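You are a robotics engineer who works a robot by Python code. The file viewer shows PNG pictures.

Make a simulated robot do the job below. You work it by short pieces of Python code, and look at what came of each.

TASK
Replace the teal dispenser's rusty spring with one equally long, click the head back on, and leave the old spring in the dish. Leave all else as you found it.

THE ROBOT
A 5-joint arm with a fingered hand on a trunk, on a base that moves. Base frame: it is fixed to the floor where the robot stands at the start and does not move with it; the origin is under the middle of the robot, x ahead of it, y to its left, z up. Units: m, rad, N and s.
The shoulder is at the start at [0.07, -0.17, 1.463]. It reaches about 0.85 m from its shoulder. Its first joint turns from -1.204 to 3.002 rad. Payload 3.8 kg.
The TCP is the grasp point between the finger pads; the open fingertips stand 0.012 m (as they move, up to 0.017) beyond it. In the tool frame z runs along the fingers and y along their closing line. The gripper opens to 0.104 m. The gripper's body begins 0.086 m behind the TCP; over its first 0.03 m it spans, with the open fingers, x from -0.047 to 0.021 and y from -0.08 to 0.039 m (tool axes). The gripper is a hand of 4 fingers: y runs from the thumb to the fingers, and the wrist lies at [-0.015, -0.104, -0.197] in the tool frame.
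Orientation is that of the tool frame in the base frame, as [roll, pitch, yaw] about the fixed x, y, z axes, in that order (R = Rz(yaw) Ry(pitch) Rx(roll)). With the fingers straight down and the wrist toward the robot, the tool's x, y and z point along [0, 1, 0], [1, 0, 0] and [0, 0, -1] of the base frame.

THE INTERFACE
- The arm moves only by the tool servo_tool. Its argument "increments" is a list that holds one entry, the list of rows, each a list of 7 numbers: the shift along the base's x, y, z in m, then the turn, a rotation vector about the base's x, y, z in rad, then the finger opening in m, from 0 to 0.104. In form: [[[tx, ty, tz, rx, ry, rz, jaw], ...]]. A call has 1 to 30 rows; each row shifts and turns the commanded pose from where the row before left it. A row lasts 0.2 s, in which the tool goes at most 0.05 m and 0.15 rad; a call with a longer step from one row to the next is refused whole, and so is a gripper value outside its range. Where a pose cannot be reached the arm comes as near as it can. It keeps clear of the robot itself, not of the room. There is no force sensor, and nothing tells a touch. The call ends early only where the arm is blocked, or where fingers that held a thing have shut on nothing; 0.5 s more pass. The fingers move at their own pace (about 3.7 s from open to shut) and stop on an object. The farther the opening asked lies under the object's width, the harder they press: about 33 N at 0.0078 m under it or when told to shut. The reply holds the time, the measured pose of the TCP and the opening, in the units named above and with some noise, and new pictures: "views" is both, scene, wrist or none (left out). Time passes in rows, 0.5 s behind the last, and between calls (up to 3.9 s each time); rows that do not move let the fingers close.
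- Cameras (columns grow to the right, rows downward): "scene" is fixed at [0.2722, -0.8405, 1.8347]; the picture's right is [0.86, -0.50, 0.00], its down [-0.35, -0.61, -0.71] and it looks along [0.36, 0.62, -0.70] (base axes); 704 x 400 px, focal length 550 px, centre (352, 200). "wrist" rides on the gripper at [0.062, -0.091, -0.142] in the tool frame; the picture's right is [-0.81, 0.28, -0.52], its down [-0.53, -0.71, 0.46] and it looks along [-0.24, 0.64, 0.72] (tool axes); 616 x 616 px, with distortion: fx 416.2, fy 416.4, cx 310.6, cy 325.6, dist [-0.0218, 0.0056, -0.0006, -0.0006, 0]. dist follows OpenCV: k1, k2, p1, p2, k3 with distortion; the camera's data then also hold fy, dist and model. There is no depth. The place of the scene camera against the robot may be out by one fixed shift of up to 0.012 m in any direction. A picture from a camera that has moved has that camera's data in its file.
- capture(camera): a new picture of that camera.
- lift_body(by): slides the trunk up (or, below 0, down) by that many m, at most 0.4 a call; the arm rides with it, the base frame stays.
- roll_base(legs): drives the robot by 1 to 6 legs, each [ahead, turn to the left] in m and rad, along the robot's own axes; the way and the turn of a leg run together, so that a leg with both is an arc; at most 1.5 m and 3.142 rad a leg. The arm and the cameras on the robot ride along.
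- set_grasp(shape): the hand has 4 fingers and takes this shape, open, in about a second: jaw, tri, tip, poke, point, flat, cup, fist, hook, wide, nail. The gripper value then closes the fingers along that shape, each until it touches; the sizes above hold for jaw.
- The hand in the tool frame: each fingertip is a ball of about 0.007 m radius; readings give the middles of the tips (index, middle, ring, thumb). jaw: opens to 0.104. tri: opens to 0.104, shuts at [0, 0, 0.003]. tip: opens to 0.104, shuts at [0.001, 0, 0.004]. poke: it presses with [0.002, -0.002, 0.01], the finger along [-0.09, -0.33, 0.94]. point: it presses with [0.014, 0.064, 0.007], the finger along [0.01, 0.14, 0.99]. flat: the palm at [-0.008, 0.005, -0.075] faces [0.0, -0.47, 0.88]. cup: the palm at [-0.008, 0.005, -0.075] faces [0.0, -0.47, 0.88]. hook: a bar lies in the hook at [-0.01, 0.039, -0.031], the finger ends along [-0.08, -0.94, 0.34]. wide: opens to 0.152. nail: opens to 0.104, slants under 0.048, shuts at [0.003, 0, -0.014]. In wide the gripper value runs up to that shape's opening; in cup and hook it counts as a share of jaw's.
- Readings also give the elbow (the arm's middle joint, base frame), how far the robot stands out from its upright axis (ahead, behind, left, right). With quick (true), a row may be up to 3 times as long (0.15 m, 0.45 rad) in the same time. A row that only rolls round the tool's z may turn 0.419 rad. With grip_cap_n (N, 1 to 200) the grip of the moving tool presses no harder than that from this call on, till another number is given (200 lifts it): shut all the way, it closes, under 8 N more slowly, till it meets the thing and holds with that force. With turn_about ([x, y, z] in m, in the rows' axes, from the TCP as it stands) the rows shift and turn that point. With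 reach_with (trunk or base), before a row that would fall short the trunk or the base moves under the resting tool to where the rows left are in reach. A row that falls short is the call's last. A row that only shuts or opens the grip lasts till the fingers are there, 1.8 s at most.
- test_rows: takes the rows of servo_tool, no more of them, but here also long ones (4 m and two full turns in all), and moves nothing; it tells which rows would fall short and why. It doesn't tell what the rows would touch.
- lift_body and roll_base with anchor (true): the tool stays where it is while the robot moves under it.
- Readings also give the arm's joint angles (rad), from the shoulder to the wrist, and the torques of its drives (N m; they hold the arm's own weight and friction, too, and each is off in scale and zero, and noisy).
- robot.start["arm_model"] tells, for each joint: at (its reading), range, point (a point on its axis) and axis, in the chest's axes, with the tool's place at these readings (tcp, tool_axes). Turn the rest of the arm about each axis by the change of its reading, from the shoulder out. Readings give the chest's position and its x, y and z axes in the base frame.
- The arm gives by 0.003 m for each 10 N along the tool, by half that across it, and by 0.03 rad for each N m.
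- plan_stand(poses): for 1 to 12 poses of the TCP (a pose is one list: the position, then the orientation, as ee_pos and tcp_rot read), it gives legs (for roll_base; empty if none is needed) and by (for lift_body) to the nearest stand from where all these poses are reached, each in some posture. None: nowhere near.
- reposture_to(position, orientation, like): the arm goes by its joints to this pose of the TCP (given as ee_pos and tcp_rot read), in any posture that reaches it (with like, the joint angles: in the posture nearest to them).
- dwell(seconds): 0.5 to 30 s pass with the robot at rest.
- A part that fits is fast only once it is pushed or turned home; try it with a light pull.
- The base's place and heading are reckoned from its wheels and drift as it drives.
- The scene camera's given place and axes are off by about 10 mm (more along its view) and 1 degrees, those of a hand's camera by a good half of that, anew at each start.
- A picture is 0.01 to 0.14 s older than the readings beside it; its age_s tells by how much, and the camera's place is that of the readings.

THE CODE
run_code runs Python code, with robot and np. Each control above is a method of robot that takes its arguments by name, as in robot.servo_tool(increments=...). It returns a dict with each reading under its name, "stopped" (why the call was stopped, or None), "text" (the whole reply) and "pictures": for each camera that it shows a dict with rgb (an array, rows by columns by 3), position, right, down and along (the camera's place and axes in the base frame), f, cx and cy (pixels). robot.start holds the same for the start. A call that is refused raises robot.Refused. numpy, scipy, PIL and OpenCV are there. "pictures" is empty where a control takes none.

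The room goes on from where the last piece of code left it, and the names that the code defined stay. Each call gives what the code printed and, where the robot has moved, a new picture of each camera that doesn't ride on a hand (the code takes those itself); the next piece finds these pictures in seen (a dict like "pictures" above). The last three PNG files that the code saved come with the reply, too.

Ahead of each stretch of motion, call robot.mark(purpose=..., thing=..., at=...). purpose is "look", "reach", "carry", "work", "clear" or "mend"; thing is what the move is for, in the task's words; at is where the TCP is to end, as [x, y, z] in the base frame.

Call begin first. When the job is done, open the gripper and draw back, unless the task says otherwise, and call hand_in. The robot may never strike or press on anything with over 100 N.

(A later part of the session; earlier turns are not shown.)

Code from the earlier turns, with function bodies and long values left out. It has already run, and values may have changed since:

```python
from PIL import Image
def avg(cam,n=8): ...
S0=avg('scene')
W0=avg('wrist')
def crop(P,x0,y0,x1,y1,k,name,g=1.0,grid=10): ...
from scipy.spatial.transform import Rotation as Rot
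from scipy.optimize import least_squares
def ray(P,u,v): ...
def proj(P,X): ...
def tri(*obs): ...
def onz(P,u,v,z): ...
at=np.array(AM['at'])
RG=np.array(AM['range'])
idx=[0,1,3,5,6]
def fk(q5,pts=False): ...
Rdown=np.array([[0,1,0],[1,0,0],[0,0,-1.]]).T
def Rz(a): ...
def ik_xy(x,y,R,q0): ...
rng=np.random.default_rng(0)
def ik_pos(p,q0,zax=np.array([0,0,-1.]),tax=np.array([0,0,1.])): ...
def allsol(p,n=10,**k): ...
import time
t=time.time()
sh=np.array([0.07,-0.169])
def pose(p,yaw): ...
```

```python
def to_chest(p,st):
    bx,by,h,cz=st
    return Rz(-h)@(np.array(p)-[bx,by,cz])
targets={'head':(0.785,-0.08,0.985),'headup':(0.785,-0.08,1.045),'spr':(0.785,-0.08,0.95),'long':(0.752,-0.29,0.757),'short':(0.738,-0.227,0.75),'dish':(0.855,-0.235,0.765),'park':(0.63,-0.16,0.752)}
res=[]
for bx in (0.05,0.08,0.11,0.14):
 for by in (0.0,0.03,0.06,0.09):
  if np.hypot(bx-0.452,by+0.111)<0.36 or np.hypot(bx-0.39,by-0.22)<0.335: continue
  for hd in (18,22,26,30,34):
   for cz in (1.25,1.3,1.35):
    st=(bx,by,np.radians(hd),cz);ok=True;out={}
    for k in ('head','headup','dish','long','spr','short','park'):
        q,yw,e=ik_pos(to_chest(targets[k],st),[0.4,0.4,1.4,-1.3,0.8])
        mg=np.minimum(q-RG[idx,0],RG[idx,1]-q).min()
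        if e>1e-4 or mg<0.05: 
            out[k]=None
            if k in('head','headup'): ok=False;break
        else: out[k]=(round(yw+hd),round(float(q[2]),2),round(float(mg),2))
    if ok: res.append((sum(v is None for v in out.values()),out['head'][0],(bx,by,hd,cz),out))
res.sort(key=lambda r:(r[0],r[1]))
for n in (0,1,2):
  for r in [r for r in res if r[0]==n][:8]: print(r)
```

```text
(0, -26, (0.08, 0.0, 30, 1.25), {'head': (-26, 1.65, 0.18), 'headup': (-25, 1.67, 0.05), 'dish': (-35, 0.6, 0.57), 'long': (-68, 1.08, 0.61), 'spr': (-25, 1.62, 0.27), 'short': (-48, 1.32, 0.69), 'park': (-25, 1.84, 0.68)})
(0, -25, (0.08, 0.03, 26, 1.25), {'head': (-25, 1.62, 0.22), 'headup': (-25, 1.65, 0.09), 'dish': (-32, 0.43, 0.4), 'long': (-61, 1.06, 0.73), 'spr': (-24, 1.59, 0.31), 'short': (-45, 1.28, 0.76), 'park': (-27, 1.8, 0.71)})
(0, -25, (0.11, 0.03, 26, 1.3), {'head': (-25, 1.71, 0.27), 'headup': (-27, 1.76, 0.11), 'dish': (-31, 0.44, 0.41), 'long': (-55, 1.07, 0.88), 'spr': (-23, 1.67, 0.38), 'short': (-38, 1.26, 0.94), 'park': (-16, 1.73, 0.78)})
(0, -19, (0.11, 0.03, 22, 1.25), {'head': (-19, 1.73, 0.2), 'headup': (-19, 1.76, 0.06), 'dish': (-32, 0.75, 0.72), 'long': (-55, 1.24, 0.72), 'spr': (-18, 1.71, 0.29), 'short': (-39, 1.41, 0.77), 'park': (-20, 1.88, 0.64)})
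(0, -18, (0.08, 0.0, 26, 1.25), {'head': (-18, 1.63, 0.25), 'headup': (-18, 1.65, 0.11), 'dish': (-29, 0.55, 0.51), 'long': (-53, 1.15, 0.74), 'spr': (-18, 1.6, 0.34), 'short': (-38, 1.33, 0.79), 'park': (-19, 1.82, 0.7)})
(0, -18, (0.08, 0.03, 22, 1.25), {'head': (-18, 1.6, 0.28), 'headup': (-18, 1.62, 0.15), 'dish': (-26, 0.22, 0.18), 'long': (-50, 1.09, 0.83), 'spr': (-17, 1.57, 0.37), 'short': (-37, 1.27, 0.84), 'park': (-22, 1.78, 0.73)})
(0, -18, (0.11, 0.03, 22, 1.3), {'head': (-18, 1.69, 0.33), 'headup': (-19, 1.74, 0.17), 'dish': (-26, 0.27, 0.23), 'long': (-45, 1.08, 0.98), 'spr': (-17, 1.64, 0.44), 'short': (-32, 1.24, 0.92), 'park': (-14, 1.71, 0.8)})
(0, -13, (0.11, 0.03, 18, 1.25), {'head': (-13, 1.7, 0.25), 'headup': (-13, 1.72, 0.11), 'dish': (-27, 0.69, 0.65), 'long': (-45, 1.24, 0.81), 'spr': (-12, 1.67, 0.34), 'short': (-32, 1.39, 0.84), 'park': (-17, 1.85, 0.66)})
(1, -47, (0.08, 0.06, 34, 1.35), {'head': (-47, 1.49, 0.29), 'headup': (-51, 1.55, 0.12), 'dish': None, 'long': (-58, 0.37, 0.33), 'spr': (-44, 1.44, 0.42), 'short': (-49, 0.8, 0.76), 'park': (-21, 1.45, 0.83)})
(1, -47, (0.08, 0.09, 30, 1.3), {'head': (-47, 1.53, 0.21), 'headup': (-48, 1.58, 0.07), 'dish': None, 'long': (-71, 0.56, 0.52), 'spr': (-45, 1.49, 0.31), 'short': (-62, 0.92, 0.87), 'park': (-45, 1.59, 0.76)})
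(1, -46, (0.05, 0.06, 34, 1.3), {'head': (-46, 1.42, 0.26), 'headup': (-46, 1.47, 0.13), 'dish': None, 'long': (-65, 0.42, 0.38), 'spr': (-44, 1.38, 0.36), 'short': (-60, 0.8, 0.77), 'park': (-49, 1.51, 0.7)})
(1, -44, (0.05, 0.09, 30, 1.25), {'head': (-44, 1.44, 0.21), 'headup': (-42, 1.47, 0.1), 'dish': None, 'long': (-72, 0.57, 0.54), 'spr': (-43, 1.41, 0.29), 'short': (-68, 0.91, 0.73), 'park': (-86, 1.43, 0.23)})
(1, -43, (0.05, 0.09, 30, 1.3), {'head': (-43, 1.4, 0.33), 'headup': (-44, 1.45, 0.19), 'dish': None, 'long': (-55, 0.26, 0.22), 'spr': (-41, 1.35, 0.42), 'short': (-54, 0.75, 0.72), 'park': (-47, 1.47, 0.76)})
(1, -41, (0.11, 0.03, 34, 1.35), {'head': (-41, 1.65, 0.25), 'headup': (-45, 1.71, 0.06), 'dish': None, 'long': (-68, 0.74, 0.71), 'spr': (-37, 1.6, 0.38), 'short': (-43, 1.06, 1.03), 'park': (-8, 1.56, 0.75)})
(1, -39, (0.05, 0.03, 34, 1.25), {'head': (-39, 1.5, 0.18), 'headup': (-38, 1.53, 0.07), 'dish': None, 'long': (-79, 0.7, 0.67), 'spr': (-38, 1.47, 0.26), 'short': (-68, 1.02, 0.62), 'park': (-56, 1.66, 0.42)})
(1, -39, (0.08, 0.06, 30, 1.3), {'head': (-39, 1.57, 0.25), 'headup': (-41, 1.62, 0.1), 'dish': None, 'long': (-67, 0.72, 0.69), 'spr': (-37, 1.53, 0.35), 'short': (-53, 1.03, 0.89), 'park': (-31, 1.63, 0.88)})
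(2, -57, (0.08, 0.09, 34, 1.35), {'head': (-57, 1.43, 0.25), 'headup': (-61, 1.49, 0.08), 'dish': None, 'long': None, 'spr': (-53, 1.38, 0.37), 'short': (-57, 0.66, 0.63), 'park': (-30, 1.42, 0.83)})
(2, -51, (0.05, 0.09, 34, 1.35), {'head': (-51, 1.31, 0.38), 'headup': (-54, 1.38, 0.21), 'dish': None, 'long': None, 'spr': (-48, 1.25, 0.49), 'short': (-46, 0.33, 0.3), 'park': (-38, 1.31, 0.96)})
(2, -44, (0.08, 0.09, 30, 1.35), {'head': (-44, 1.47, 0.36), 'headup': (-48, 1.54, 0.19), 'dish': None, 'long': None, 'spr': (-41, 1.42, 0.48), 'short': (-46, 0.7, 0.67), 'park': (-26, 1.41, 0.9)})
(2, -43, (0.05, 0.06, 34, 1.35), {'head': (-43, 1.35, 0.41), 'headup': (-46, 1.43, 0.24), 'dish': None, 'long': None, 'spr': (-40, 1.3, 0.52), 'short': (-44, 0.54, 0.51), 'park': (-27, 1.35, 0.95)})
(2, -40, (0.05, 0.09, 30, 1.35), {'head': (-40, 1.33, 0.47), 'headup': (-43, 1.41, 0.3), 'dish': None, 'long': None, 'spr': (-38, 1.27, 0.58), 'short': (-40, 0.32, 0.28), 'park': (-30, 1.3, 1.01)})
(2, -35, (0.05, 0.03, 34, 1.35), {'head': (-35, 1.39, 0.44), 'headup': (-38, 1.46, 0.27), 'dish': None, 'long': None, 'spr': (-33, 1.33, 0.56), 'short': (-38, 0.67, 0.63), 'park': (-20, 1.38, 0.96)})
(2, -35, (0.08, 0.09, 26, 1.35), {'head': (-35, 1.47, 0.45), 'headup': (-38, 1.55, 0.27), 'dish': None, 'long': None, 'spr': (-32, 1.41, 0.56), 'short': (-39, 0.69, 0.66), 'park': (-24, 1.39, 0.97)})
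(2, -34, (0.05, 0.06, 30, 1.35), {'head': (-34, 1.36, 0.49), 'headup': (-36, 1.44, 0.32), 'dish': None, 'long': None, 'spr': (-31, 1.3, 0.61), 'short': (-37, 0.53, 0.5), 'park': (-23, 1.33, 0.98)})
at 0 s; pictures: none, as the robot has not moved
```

```python
for bx,by,hd in ((0.1,0,30),(0.1,0,36),(0.1,0,42),(0.1,-0.04,42),(0.1,-0.04,50)):
    print(bx,by,hd)
    for k in ('head','long','short','dish','park'):
        L=[]
        for zr in (-0.1,-0.15,-0.2,-0.25,-0.3,-0.35,-0.4,-0.45):
            st=(bx,by,np.radians(hd),targets[k][2]-zr)
            q,yw,e=ik_pos(to_chest(targets[k],st),[-0.8,2.0,1.2,0.6,1.7])
            if e<1e-4: L.append((round(st[3],2),round(yw+hd),round(float(q[2]),1)))
        print('  ',k,L)
# lengths from the wrist picture
def height_on_axis(P,uv,xy):
    o,d=ray(P,*uv);t=np.dot(np.array(xy)-o[:2],d[:2])/np.dot(d[:2],d[:2]);return (o+t*d)[2]
for n,b,t_ in (('short',(210,282.3),(214.3,276.5)),('long',(249.3,297.6),(256.5,287.8))):
    B=onz(W0,*b,0.735);print(n,B,height_on_axis(W0,t_,B[:2])-0.735)
B=onz(W0,180,103.5,0.93);print(B,[height_on_axis(W0,p,B[:2])-0.93 for p in ((187.5,81),(191,69.5),(193.8,60))])
for z in (0.85,0.95,1.05): print(z,onz(S0,445,375,z),onz(S0,497,356,z))
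```

```text
0.1 0 30
   head [(1.08, 75, 1.3), (1.14, 71, 1.3), (1.19, 62, 1.4), (1.23, 49, 1.5), (1.28, 32, 1.6), (1.33, 18, 1.6)]
   long [(0.86, 104, 0.5), (0.91, 104, 0.6), (0.96, 98, 0.7), (1.01, 87, 0.9), (1.06, 72, 1.0), (1.11, 53, 1.2), (1.16, 17, 1.4)]
   short [(1.0, 105, 1.0), (1.05, 85, 1.2), (1.1, 61, 1.3), (1.15, 15, 1.6)]
   dish [(0.86, 52, 0.7), (0.92, 49, 0.8), (0.97, 43, 1.0), (1.02, 33, 1.1), (1.06, 18, 1.2)]
   park [(1.15, 86, 1.7)]
0.1 0 36
   head [(1.08, 100, 1.0), (1.14, 97, 1.1), (1.19, 89, 1.2), (1.23, 77, 1.3), (1.28, 58, 1.5), (1.33, 30, 1.6)]
   long [(0.91, 116, 0.3), (0.96, 112, 0.5), (1.01, 102, 0.6), (1.06, 87, 0.8), (1.11, 70, 1.0), (1.16, 47, 1.1)]
   short [(1.05, 109, 0.9), (1.1, 84, 1.1), (1.15, 57, 1.3)]
   dish [(0.86, 61, 0.5), (0.92, 60, 0.6), (0.97, 56, 0.8), (1.02, 47, 0.9), (1.06, 34, 1.0), (1.11, 13, 1.2)]
   park [(1.2, 71, 1.7)]
0.1 0 42
   head [(1.08, 129, 0.6), (1.14, 127, 0.8), (1.19, 117, 0.9), (1.23, 103, 1.1), (1.28, 86, 1.2), (1.33, 62, 1.4), (1.39, 20, 1.6)]
   long [(1.01, 110, 0.5), (1.06, 97, 0.6), (1.11, 81, 0.8), (1.16, 62, 0.9), (1.21, 36, 1.1)]
   short [(1.1, 102, 0.9), (1.15, 77, 1.1), (1.2, 47, 1.3)]
   dish [(0.86, 66, 0.3), (0.92, 67, 0.4), (0.97, 65, 0.6), (1.02, 58, 0.7), (1.06, 48, 0.8), (1.11, 29, 1.0)]
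   park [(1.2, 105, 1.4)]
0.1 -0.04 42
   head [(1.08, 118, 0.9), (1.14, 115, 0.9), (1.19, 107, 1.1), (1.23, 94, 1.2), (1.28, 77, 1.3), (1.33, 48, 1.5), (1.39, 18, 1.6)]
   long [(1.06, 108, 0.7), (1.11, 88, 0.9), (1.16, 67, 1.0), (1.21, 37, 1.2)]
   short [(1.1, 105, 1.0), (1.15, 77, 1.2), (1.2, 39, 1.4)]
   dish [(0.86, 73, 0.4), (0.92, 73, 0.5), (0.97, 70, 0.7), (1.02, 63, 0.8), (1.06, 51, 0.9), (1.11, 31, 1.1)]
   park [(1.2, 93, 1.6)]
0.1 -0.04 50
   head [(1.23, 131, 0.8), (1.28, 109, 1.0), (1.33, 87, 1.2), (1.39, 56, 1.4)]
   long [(1.11, 99, 0.7), (1.16, 80, 0.8), (1.21, 60, 0.9)]
   short [(1.15, 97, 1.0), (1.2, 71, 1.1)]
   dish [(0.86, 75, 0.1), (0.92, 78, 0.3), (0.97, 77, 0.4), (1.02, 73, 0.5), (1.06, 64, 0.7), (1.11, 51, 0.8), (1.17, 27, 1.0)]
   park []
short [ 0.7346 -0.2282  0.735 ] 0.017414619648014718
long [ 0.7521 -0.293   0.735 ] 0.029340890277222642
[ 0.7871 -0.0828  0.93  ] [np.float64(0.031142371130767565), np.float64(0.04583030702369573), np.float64(0.05743487130381153)]
0.85 [ 0.6892 -0.4812  0.85  ] [ 0.803  -0.5004  0.85  ]
0.95 [ 0.6468 -0.5177  0.95  ] [ 0.7491 -0.535   0.95  ]
1.05 [ 0.6045 -0.5542  1.05  ] [ 0.6952 -0.5695  1.05  ]
at 0 s; pictures: none, as the robot has not moved
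```

```python
r1=robot.capture(camera='wrist');r2=robot.capture(camera='wrist')
print(r1.keys());print(r1['text']);print(r2['text'])
print(r1['pictures']['wrist']['position'],r2['pictures']['wrist']['position'])
q0=at[idx];q1=np.array([0.5,0.55,1.65,-1.8,0.9])
rows=[];p,R=fk(q0)
for s in np.linspace(0,1,21)[1:]:
    p2,R2=fk(q0+(q1-q0)*s);rows.append([*(p2-p),*Rot.from_matrix(R2@R.T).as_rotvec(),0.1]);p,R=p2,R2
    if int(round(s*20))%4==0: print(p2,R2[:,2],np.linalg.norm(rows[-1][:3]),np.linalg.norm(rows[-1][3:6]))
print(robot.test_rows(increments=[np.array(rows).tolist()])['text'])
targets['dish']=(0.855,-0.25,0.765)
for L,a,cz in ((0.105,0.55,1.29),(0.105,0.55,1.31),(0.10,0.56,1.3)):
    st=(L/a*np.sin(a),L/a*(1-np.cos(a)),a,cz);print(st)
    for k in targets:
        q,yw,e=ik_pos(to_chest(targets[k],st),[0.4,0.4,1.4,-1.3,0.8]);print('  ',k,q,round(yw+np.degrees(a)),round(e,4),Rz(a)@fk(q,True)[2]+[st[0],st[1],cz])
```

```text
dict_keys(['stopped', 'text', 'taken', 'pictures'])
taken
taken
[ 0.3112 -0.2339  1.2548] [ 0.3112 -0.2339  1.2548]
[ 0.4861 -0.4192 -0.2683] [ 0.3362 -0.2301 -0.9133] 0.03882400365710877 0.1190517895798294
[ 0.4955 -0.527  -0.2209] [ 0.3836 -0.4318 -0.8163] 0.023947071982036987 0.09528152126512188
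[ 0.481  -0.5772 -0.2358] [ 0.2597 -0.4619 -0.848 ] 0.01067008925779142 0.0780908411189598
[ 0.4951 -0.5446 -0.2847] [ 0.1172 -0.279  -0.9531] 0.021734762342327865 0.07724187495030659
[ 0.5476 -0.4321 -0.308 ] [-0.0114  0.0182 -0.9998] 0.03765069701877468 0.09243143405390836
every row is in reach
fingertips at the last pose, as now bent (base frame): [[0.58, -0.481, 1.15], [0.566, -0.489, 1.149], [0.551, -0.497, 1.154], [0.52, -0.38, 1.154]]
(np.float64(0.09978574370494402), np.float64(0.028154409425003458), 0.55, 1.29)
   head [ 0.4613  0.6008  1.689  -1.8447  1.    ] -37 0.0 [ 0.4771 -0.1642  1.0525]
   headup [ 0.5797  0.6225  1.7313 -1.9942  0.9456] -38 0.0 [ 0.5013 -0.1565  1.0756]
   spr [ 0.4005  0.5863  1.6523 -1.7412  1.01  ] -35 0.0 [ 0.4633 -0.1679  1.0412]
   long [ 0.3043  0.6766  0.8771 -1.3487  1.6892] -80 0.0 [ 0.4507 -0.2047  1.0465]
   short [ 0.0921  0.6444  1.2242 -1.2583  1.4632] -55 0.0 [ 0.4009 -0.2251  1.0226]
   dish [ 0.6426  0.6446  0.3828 -0.7105  0.9266] -40 0.0 [ 0.5134 -0.1562  1.0906]
   park [-0.346   0.6573  1.7617 -1.115   1.2707] -23 0.0 [ 0.3023 -0.2896  1.0272]
(np.float64(0.09978574370494402), np.float64(0.028154409425003458), 0.55, 1.31)
   head [ 0.4257  0.5927  1.6692 -1.787   1.0077] -36 0.0 [ 0.4691 -0.1664  1.0659]
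   headup [ 0.5384  0.6158  1.7199 -1.9483  0.9689] -38 0.0 [ 0.4932 -0.1592  1.0874]
   spr [ 0.3688  0.5773  1.6268 -1.677   1.0087] -33 0.0 [ 0.4557 -0.1696  1.0554]
   long [ 0.2511  0.6701  0.8772 -1.2049  1.586 ] -71 0.0 [ 0.4389 -0.2098  1.0597]
   short [ 0.0722  0.6334  1.174  -1.1192  1.3769] -48 0.0 [ 0.3949 -0.2252  1.0393]
   dish [ 0.727   0.632   0.1605 -0.5108  0.8158] -35 0.0056 [ 0.5268 -0.1439  1.1252]
   park [-0.3467  0.6352  1.6894 -0.9928  1.1878] -18 0.0 [ 0.2977 -0.2854  1.0431]
(np.float64(0.09485467820015775), np.float64(0.027275873033318552), 0.56, 1.3)
   head [ 0.4509  0.6053  1.658  -1.8135  1.0184] -37 0.0 [ 0.4723 -0.1639  1.0618]
   headup [ 0.5651  0.6283  1.7046 -1.9669  0.9705] -39 0.0 [ 0.4958 -0.1567  1.084 ]
   spr [ 0.3926  0.59    1.6186 -1.7077  1.0244] -35 0.0 [ 0.459  -0.1672  1.0508]
   long [ 0.2929  0.6776  0.846  -1.2667  1.6392] -76 0.0 [ 0.4458 -0.2037  1.0554]
   short [ 0.0959  0.6421  1.1747 -1.1932  1.436 ] -52 0.0 [ 0.399  -0.2218  1.0323]
   dish [ 0.7451  0.6455  0.1549 -0.5321  0.82  ] -35 0.0039 [ 0.5267 -0.1428  1.1209]
   park [-0.3392  0.6508  1.7149 -1.0652  1.2519] -21 0.0 [ 0.3008 -0.2862  1.0356]
at 0 s; pictures: scene
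```

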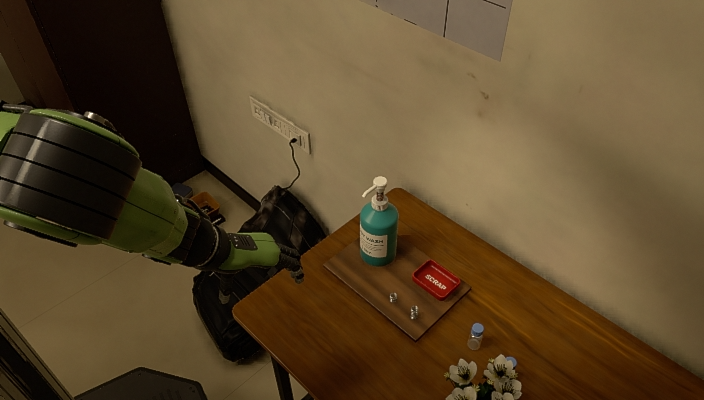

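```python
LOG=[];VIEWS=[]
def Rof(r): return Rot.from_euler('xyz',r['tcp_rot']).as_matrix()
def rec(r,name,pics=True):
    global last
    last=r;LOG.append((name,{k:v for k,v in r.items() if k not in('pictures','text')}))
    R=Rof(r)
    print(name,'stopped:',r['stopped'],'t',r['time_s'],'pos',r['ee_pos'],'z-axis',R[:,2],'yaw %.2f'%np.degrees(np.arctan2(R[1,1],R[0,1])),'w',r['grip_width'])
    print('  q',r['joint angles'],'tq',r['joint torques'],'\n  tips',r['fingertips'],'\n  base',r['robot x, y, heading'],'chest',r['chest position'])
    if pics:
        V=dict(name=name,r=LOG[-1][1],W=avg('wrist',6),S=avg('scene',6));VIEWS.append(V);return V
VIEWS.append(dict(name='start',r=robot.start,W=W0,S=S0))
robot.mark(purpose='reach',thing="teal dispenser's head",at=[0.785,-0.08,0.985])
V=rec(robot.roll_base(legs=[[0.11,0.525]]),'rolled')
print(last['text'])
crop(V['W'],0,0,616,616,1.6,'a.png',1.3,50)
```

```text
rolled stopped: None t 2.4 pos [0.6034, -0.0156, 1.1145] z-axis [-0.0005 -0.0003 -1.    ] yaw 31.30 w 0.1036
  q [-0.925, 2.131, 0.0, 2.323, 0.0, -0.75, 2.131] tq [8.82, 5.37, 0.2, 1.14, 0.07, -0.45, 0.0] 
  tips [[0.0067, 0.0585, 0.0027], [-0.0106, 0.0588, 0.0042], [-0.0284, 0.0579, -0.0009], [0.0001, -0.0592, 0.0018]] 
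  base [0.1084, 0.0278, 0.548] chest [0.1068, 0.0283, 1.4628]
time_s: 2.4
ee_pos: [0.6034, -0.0156, 1.1145]
tcp_rot: [-3.141, 0.0, 2.117]
grip_width: 0.1036
shape: jaw
fingertips: [[0.0067, 0.0585, 0.0027], [-0.0106, 0.0588, 0.0042], [-0.0284, 0.0579, -0.0009], [0.0001, -0.0592, 0.0018]]
joint angles: [-0.925, 2.131, 0.0, 2.323, 0.0, -0.75, 2.131]
joint torques: [8.82, 5.37, 0.2, 1.14, 0.07, -0.45, 0.0]
elbow: [0.5438, -0.2417, 1.5476]
trunk travel left (down, up): [-0.915, 0.025]
robot x, y, heading: [0.1084, 0.0278, 0.548]
stands out: [0.477, 0.272, 0.309, 0.538]
chest position: [0.1068, 0.0283, 1.4628]
chest axes: [[0.8535, 0.521, -0.0007], [-0.521, 0.8535, 0.0001], [0.0007, 0.0003, 1.0]]
at 2 s; pictures: scene, a.png
```

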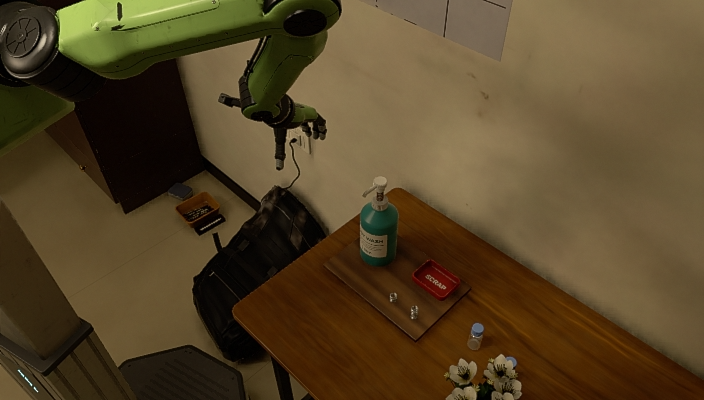

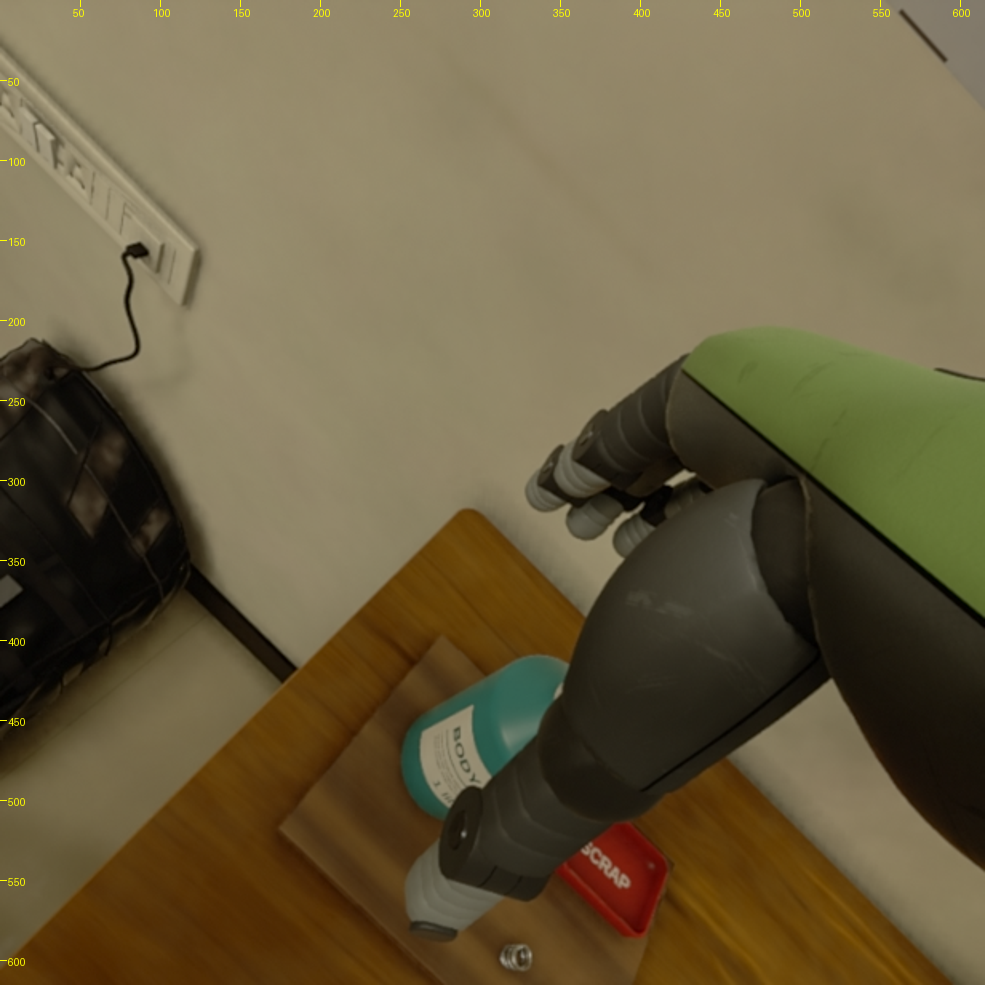

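```python
ST=[0.1072,0.0281,0.548,1.4628]
def wfk(q):
    p,R=fk(q);return Rz(ST[2])@p+[ST[0],ST[1],ST[3]],Rz(ST[2])@R
def wik(p,q0=None,zax=(0,0,-1.),tax=(0,0,1.),tol=1e-4):
    q,yw,e=ik_pos(to_chest(p,ST),QC if q0 is None else q0,Rz(-ST[2])@np.array(zax)/np.linalg.norm(zax),np.array(tax)/np.linalg.norm(tax))
    assert e<tol,('ik',p,e,q)
    return q
QC=at[idx].copy();JAW=0.104
def mkrows(qs,jaws):
    p,R=wfk(QC);rows=[]
    for q,j in zip(qs,jaws):
        p2,R2=wfk(q);rows.append([*(p2-p),*Rot.from_matrix(R2@R.T).as_rotvec(),j]);p,R=p2,R2
    return np.array(rows).tolist()
def go(qs,jaws=None,name='',pics=True,**kw):
    global QC,JAW
    if jaws is None: jaws=JAW
    if np.isscalar(jaws): jaws=[jaws]*len(qs)
    rows=mkrows(qs,jaws)
    t=robot.test_rows(increments=[rows])['text']
    assert t.startswith('every'),t
    r=robot.servo_tool(increments=[rows],**kw)
    QC=np.array(qs[-1]);JAW=float(jaws[-1])
    print('cmd',wfk(QC)[0],QC)
    return rec(r,name,pics)
def ease(n):
    s=np.linspace(0,1,n+1)[1:];return 0.5*s+0.5*s*s*(3-2*s)
rec(robot.set_grasp(shape='tri'),'tri',False)
qh=wik((0.785,-0.08,1.193),[0.5,0.55,1.65,-1.8,0.9]);print(qh)
V=go([QC+(qh-QC)*s for s in ease(24)],0.06,'over head')
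crop(V['W'],0,0,616,616,1.6,'a.png',1.3,50)
```

```text
tri stopped: None t 3.3 pos [0.6018, -0.0153, 1.1143] z-axis [-0.0005 -0.0003 -1.    ] yaw 31.30 w 0.1022
  q [-0.925, 2.131, 0.0, 2.323, 0.0, -0.75, 2.131] tq [8.72, 4.81, -0.05, 1.15, 0.05, -0.51, -0.08] 
  tips [[0.0077, 0.058, 0.0035], [-0.0092, 0.0589, 0.0039], [-0.0257, -0.0071, -0.052], [-0.0004, -0.0595, 0.0022]] 
  base [0.1084, 0.0278, 0.548] chest [0.1065, 0.0285, 1.4626]
[ 0.5142  0.6136  1.7476 -1.9576  0.9853]
cmd [ 0.785 -0.08   1.193] [ 0.5142  0.6136  1.7476 -1.9576  0.9853]
over head stopped: None t 8.7 pos [0.7832, -0.0806, 1.1914] z-axis [-0.0019  0.0002 -1.    ] yaw -37.92 w 0.0598
  q [0.506, 0.613, 0.0, 1.751, 0.0, -1.955, 0.988] tq [10.97, 6.56, -0.01, 3.97, 0.04, 0.62, -0.03] 
  tips [[0.0093, 0.0368, 0.0042], [-0.0081, 0.0377, 0.005], [-0.0243, -0.0068, -0.0549], [-0.0002, -0.0377, 0.0028]] 
  base [0.1084, 0.0278, 0.548] chest [0.1063, 0.0281, 1.4627]
at 9 s; pictures: scene, a.png
```

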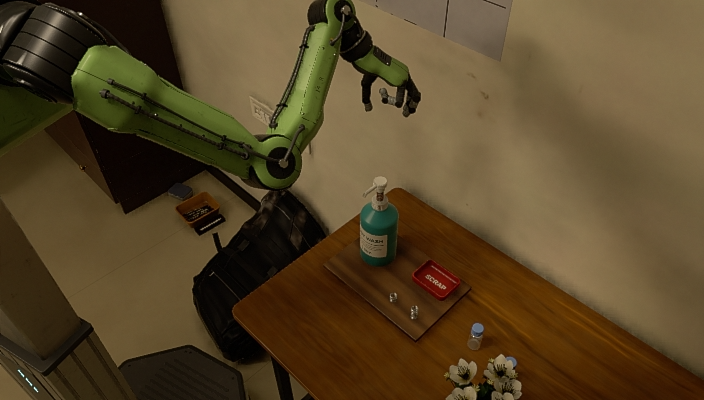

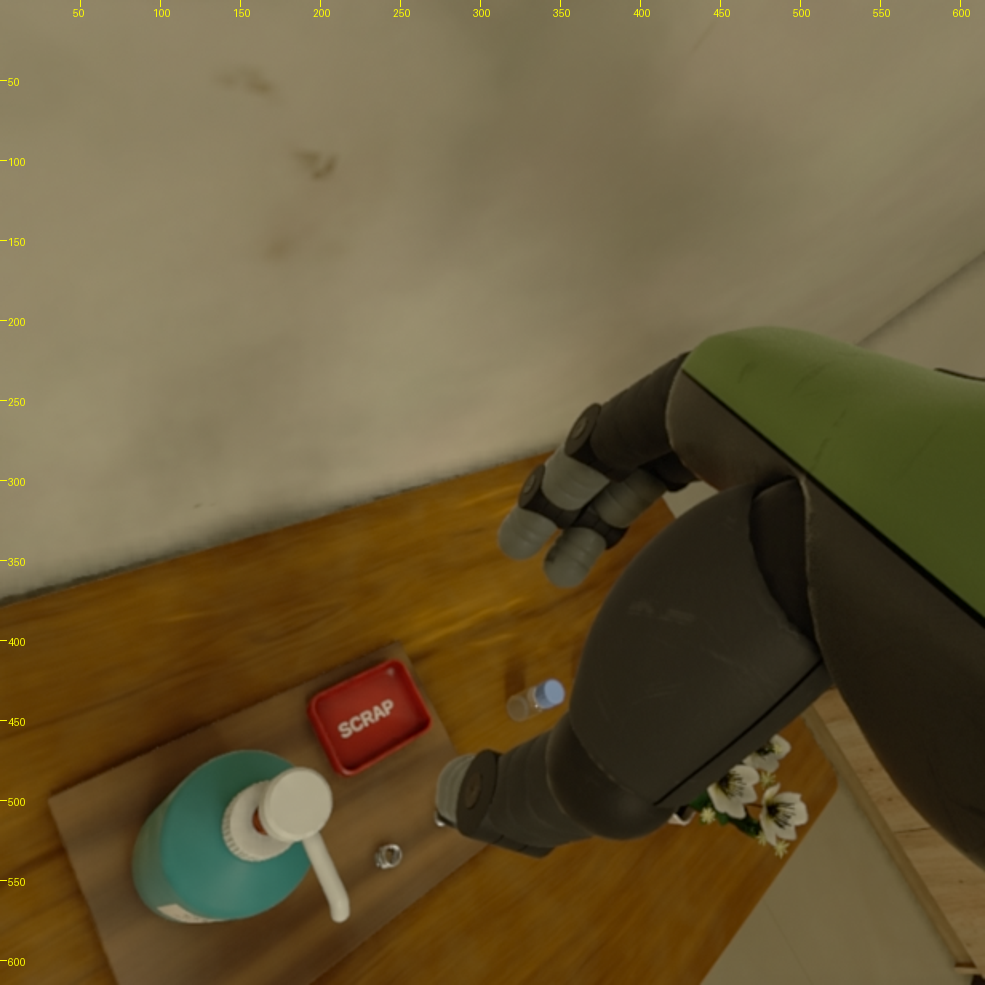

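```python
W2=VIEWS[-1]['W']
X,e=tri((W0,193.8,60),(W2,186.5,501.3));print(X,e)
assert 0.975<X[2]<1.0
V=rec(robot.lift_body(by=-0.155),'trunk down');ST[3]-=0.155
crop(V['W'],0,0,616,616,1.6,'a.png',1.3,50)
```

```text
[ 0.7704 -0.0834  0.9947] [0.0034, 0.0034]
trunk down stopped: None t 11.1 pos [0.7827, -0.0802, 1.0369] z-axis [-0.0006  0.0018 -1.    ] yaw -37.92 w 0.0598
  q [0.51, 0.613, 0.0, 1.751, 0.0, -1.957, 0.986] tq [10.81, 5.98, 0.32, 3.93, 0.05, 0.61, -0.03] 
  tips [[0.0093, 0.0368, 0.0042], [-0.0081, 0.0377, 0.005], [-0.0243, -0.0068, -0.0549], [-0.0002, -0.0377, 0.0028]] 
  base [0.1084, 0.0278, 0.548] chest [0.1052, 0.0279, 1.307]
at 11 s; pictures: scene, a.png
```

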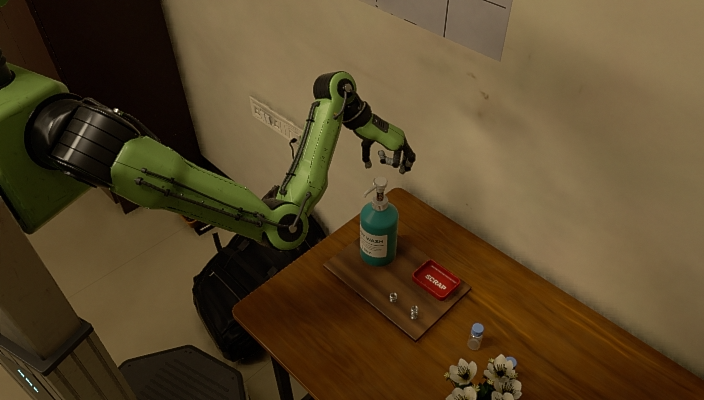

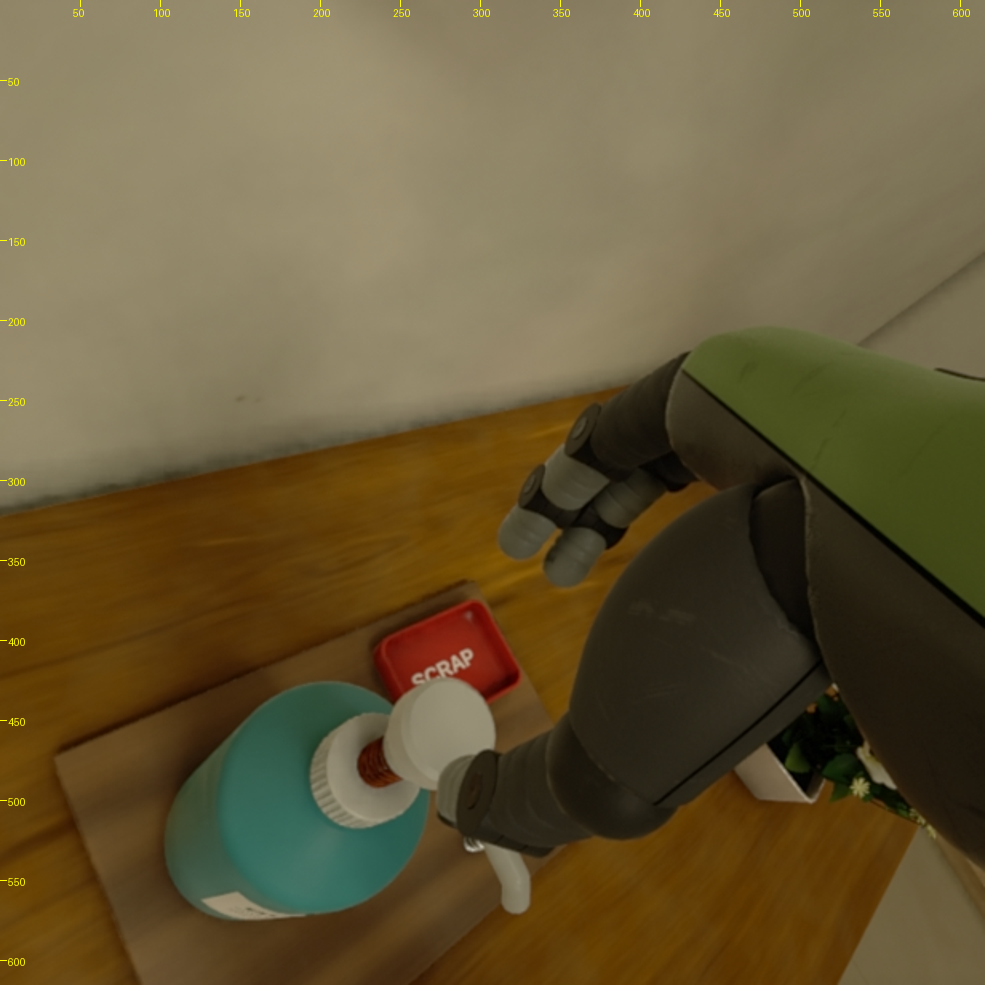

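```python
W1=VIEWS[1]['W'];W3=VIEWS[3]['W']
crop(W3,180,410,345,580,6,'a.png',1.3)
crop(W2,125,465,265,590,7,'b.png',1.3)
crop(W3,295,280,400,375,9,'c.png',1.6)
```

```text
at 11 s; pictures: a.png, b.png, c.png
```

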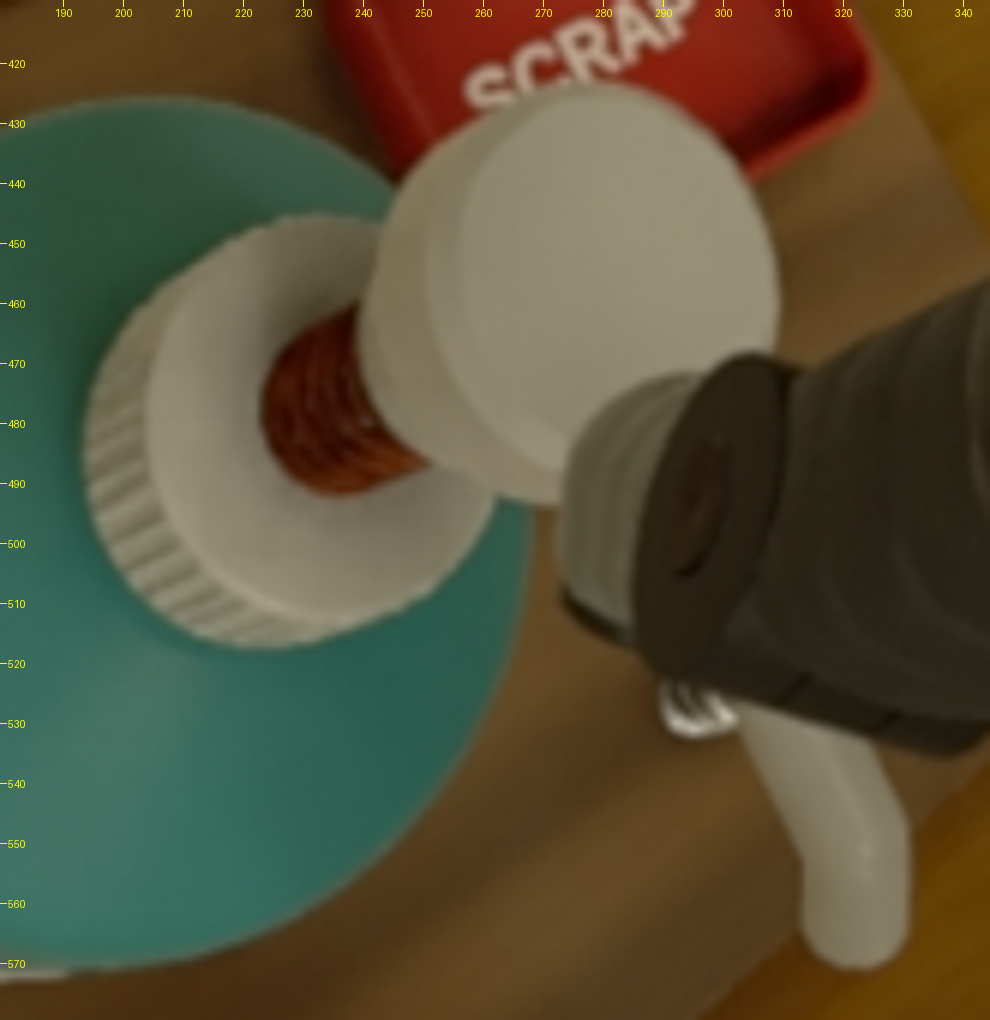

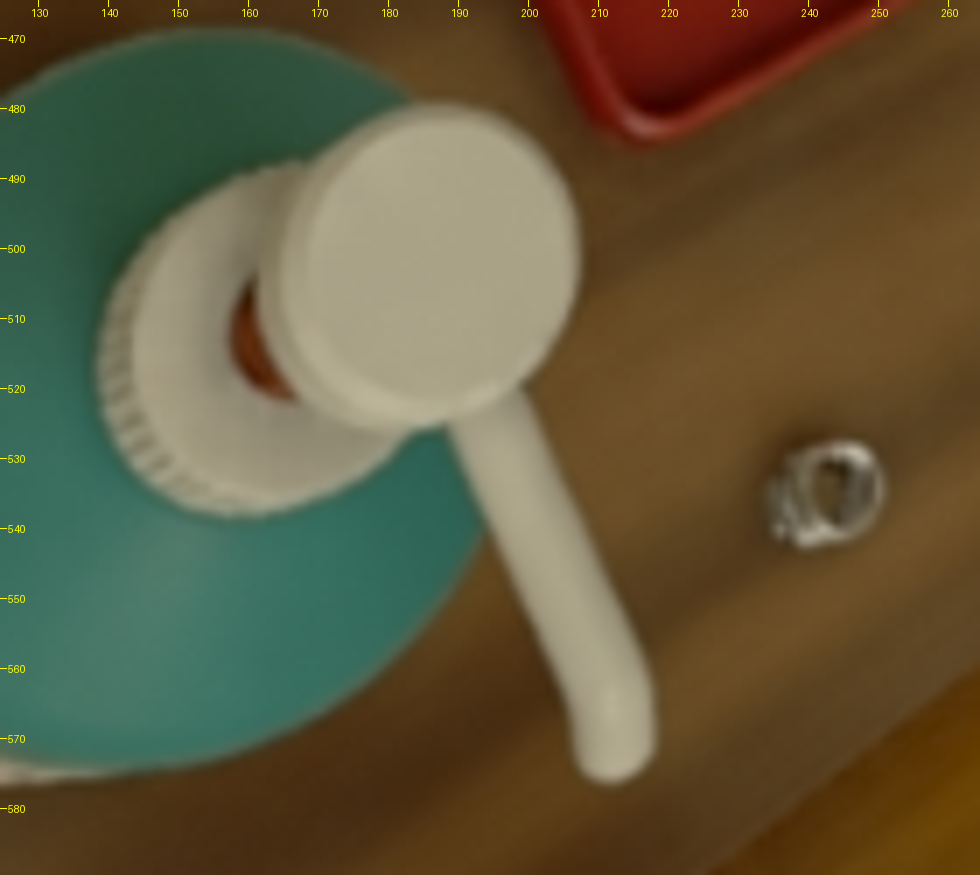

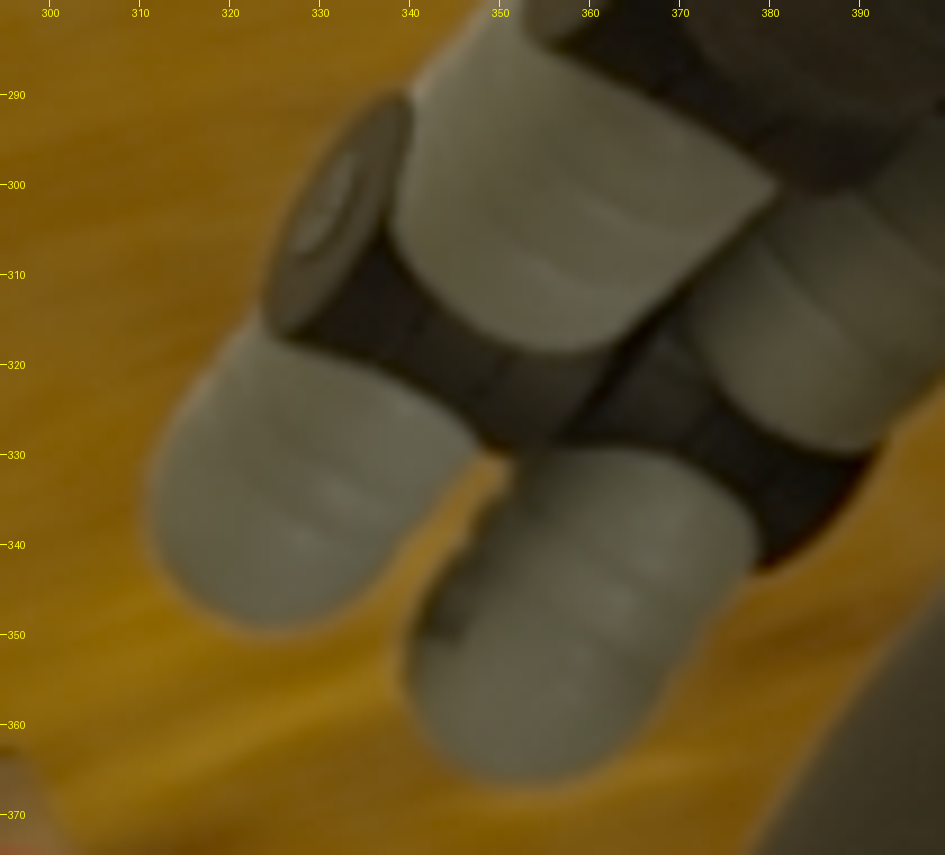

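```python
def sheet(items,name,half=15,k=11,g=1.5,cols=4):
    ims=[crop(P,int(u)-half,int(v)-half,int(u)+half,int(v)+half,k,'/tmp/t.jpg',g,5) for P,u,v in items]
    s=2*half*k+4;rows=(len(ims)+cols-1)//cols
    im=Image.new('RGB',(s*cols,s*rows))
    for i,m in enumerate(ims): im.paste(m,((i%cols)*s,(i//cols)*s))
    im.save(name)
sheet([(W0,58,253),(W1,174,517),(S0,323,264),(W0,110,158),(W1,277,398),(W2,30,500),(W3,35,470),(W0,283,238),(W1,420,539),(W2,247,401),(W3,292,362),(S0,471,287)],'a.png')
sheet([(W0,214,280),(W1,322,598),(W2,242,534),(S0,393,297),(W0,257,247),(W1,388,550),(W2,240,441),(W3,288,411),(S0,443,287),(W0,233,236),(W2,217,453),(S0,427,276)],'b.png')
S1,S2,S3=[VIEWS[i]['S'] for i in (1,2,3)]
sheet([(W1,345,310),(W1,370,322),(W1,272,565),(S1,282,160),(S1,318,128),(S2,370,100),(S2,408,105),(S3,370,160),(S3,405,163)],'c.png',half=22,k=8,cols=3)
```

```text
at 11 s; pictures: a.png, b.png, c.png
```

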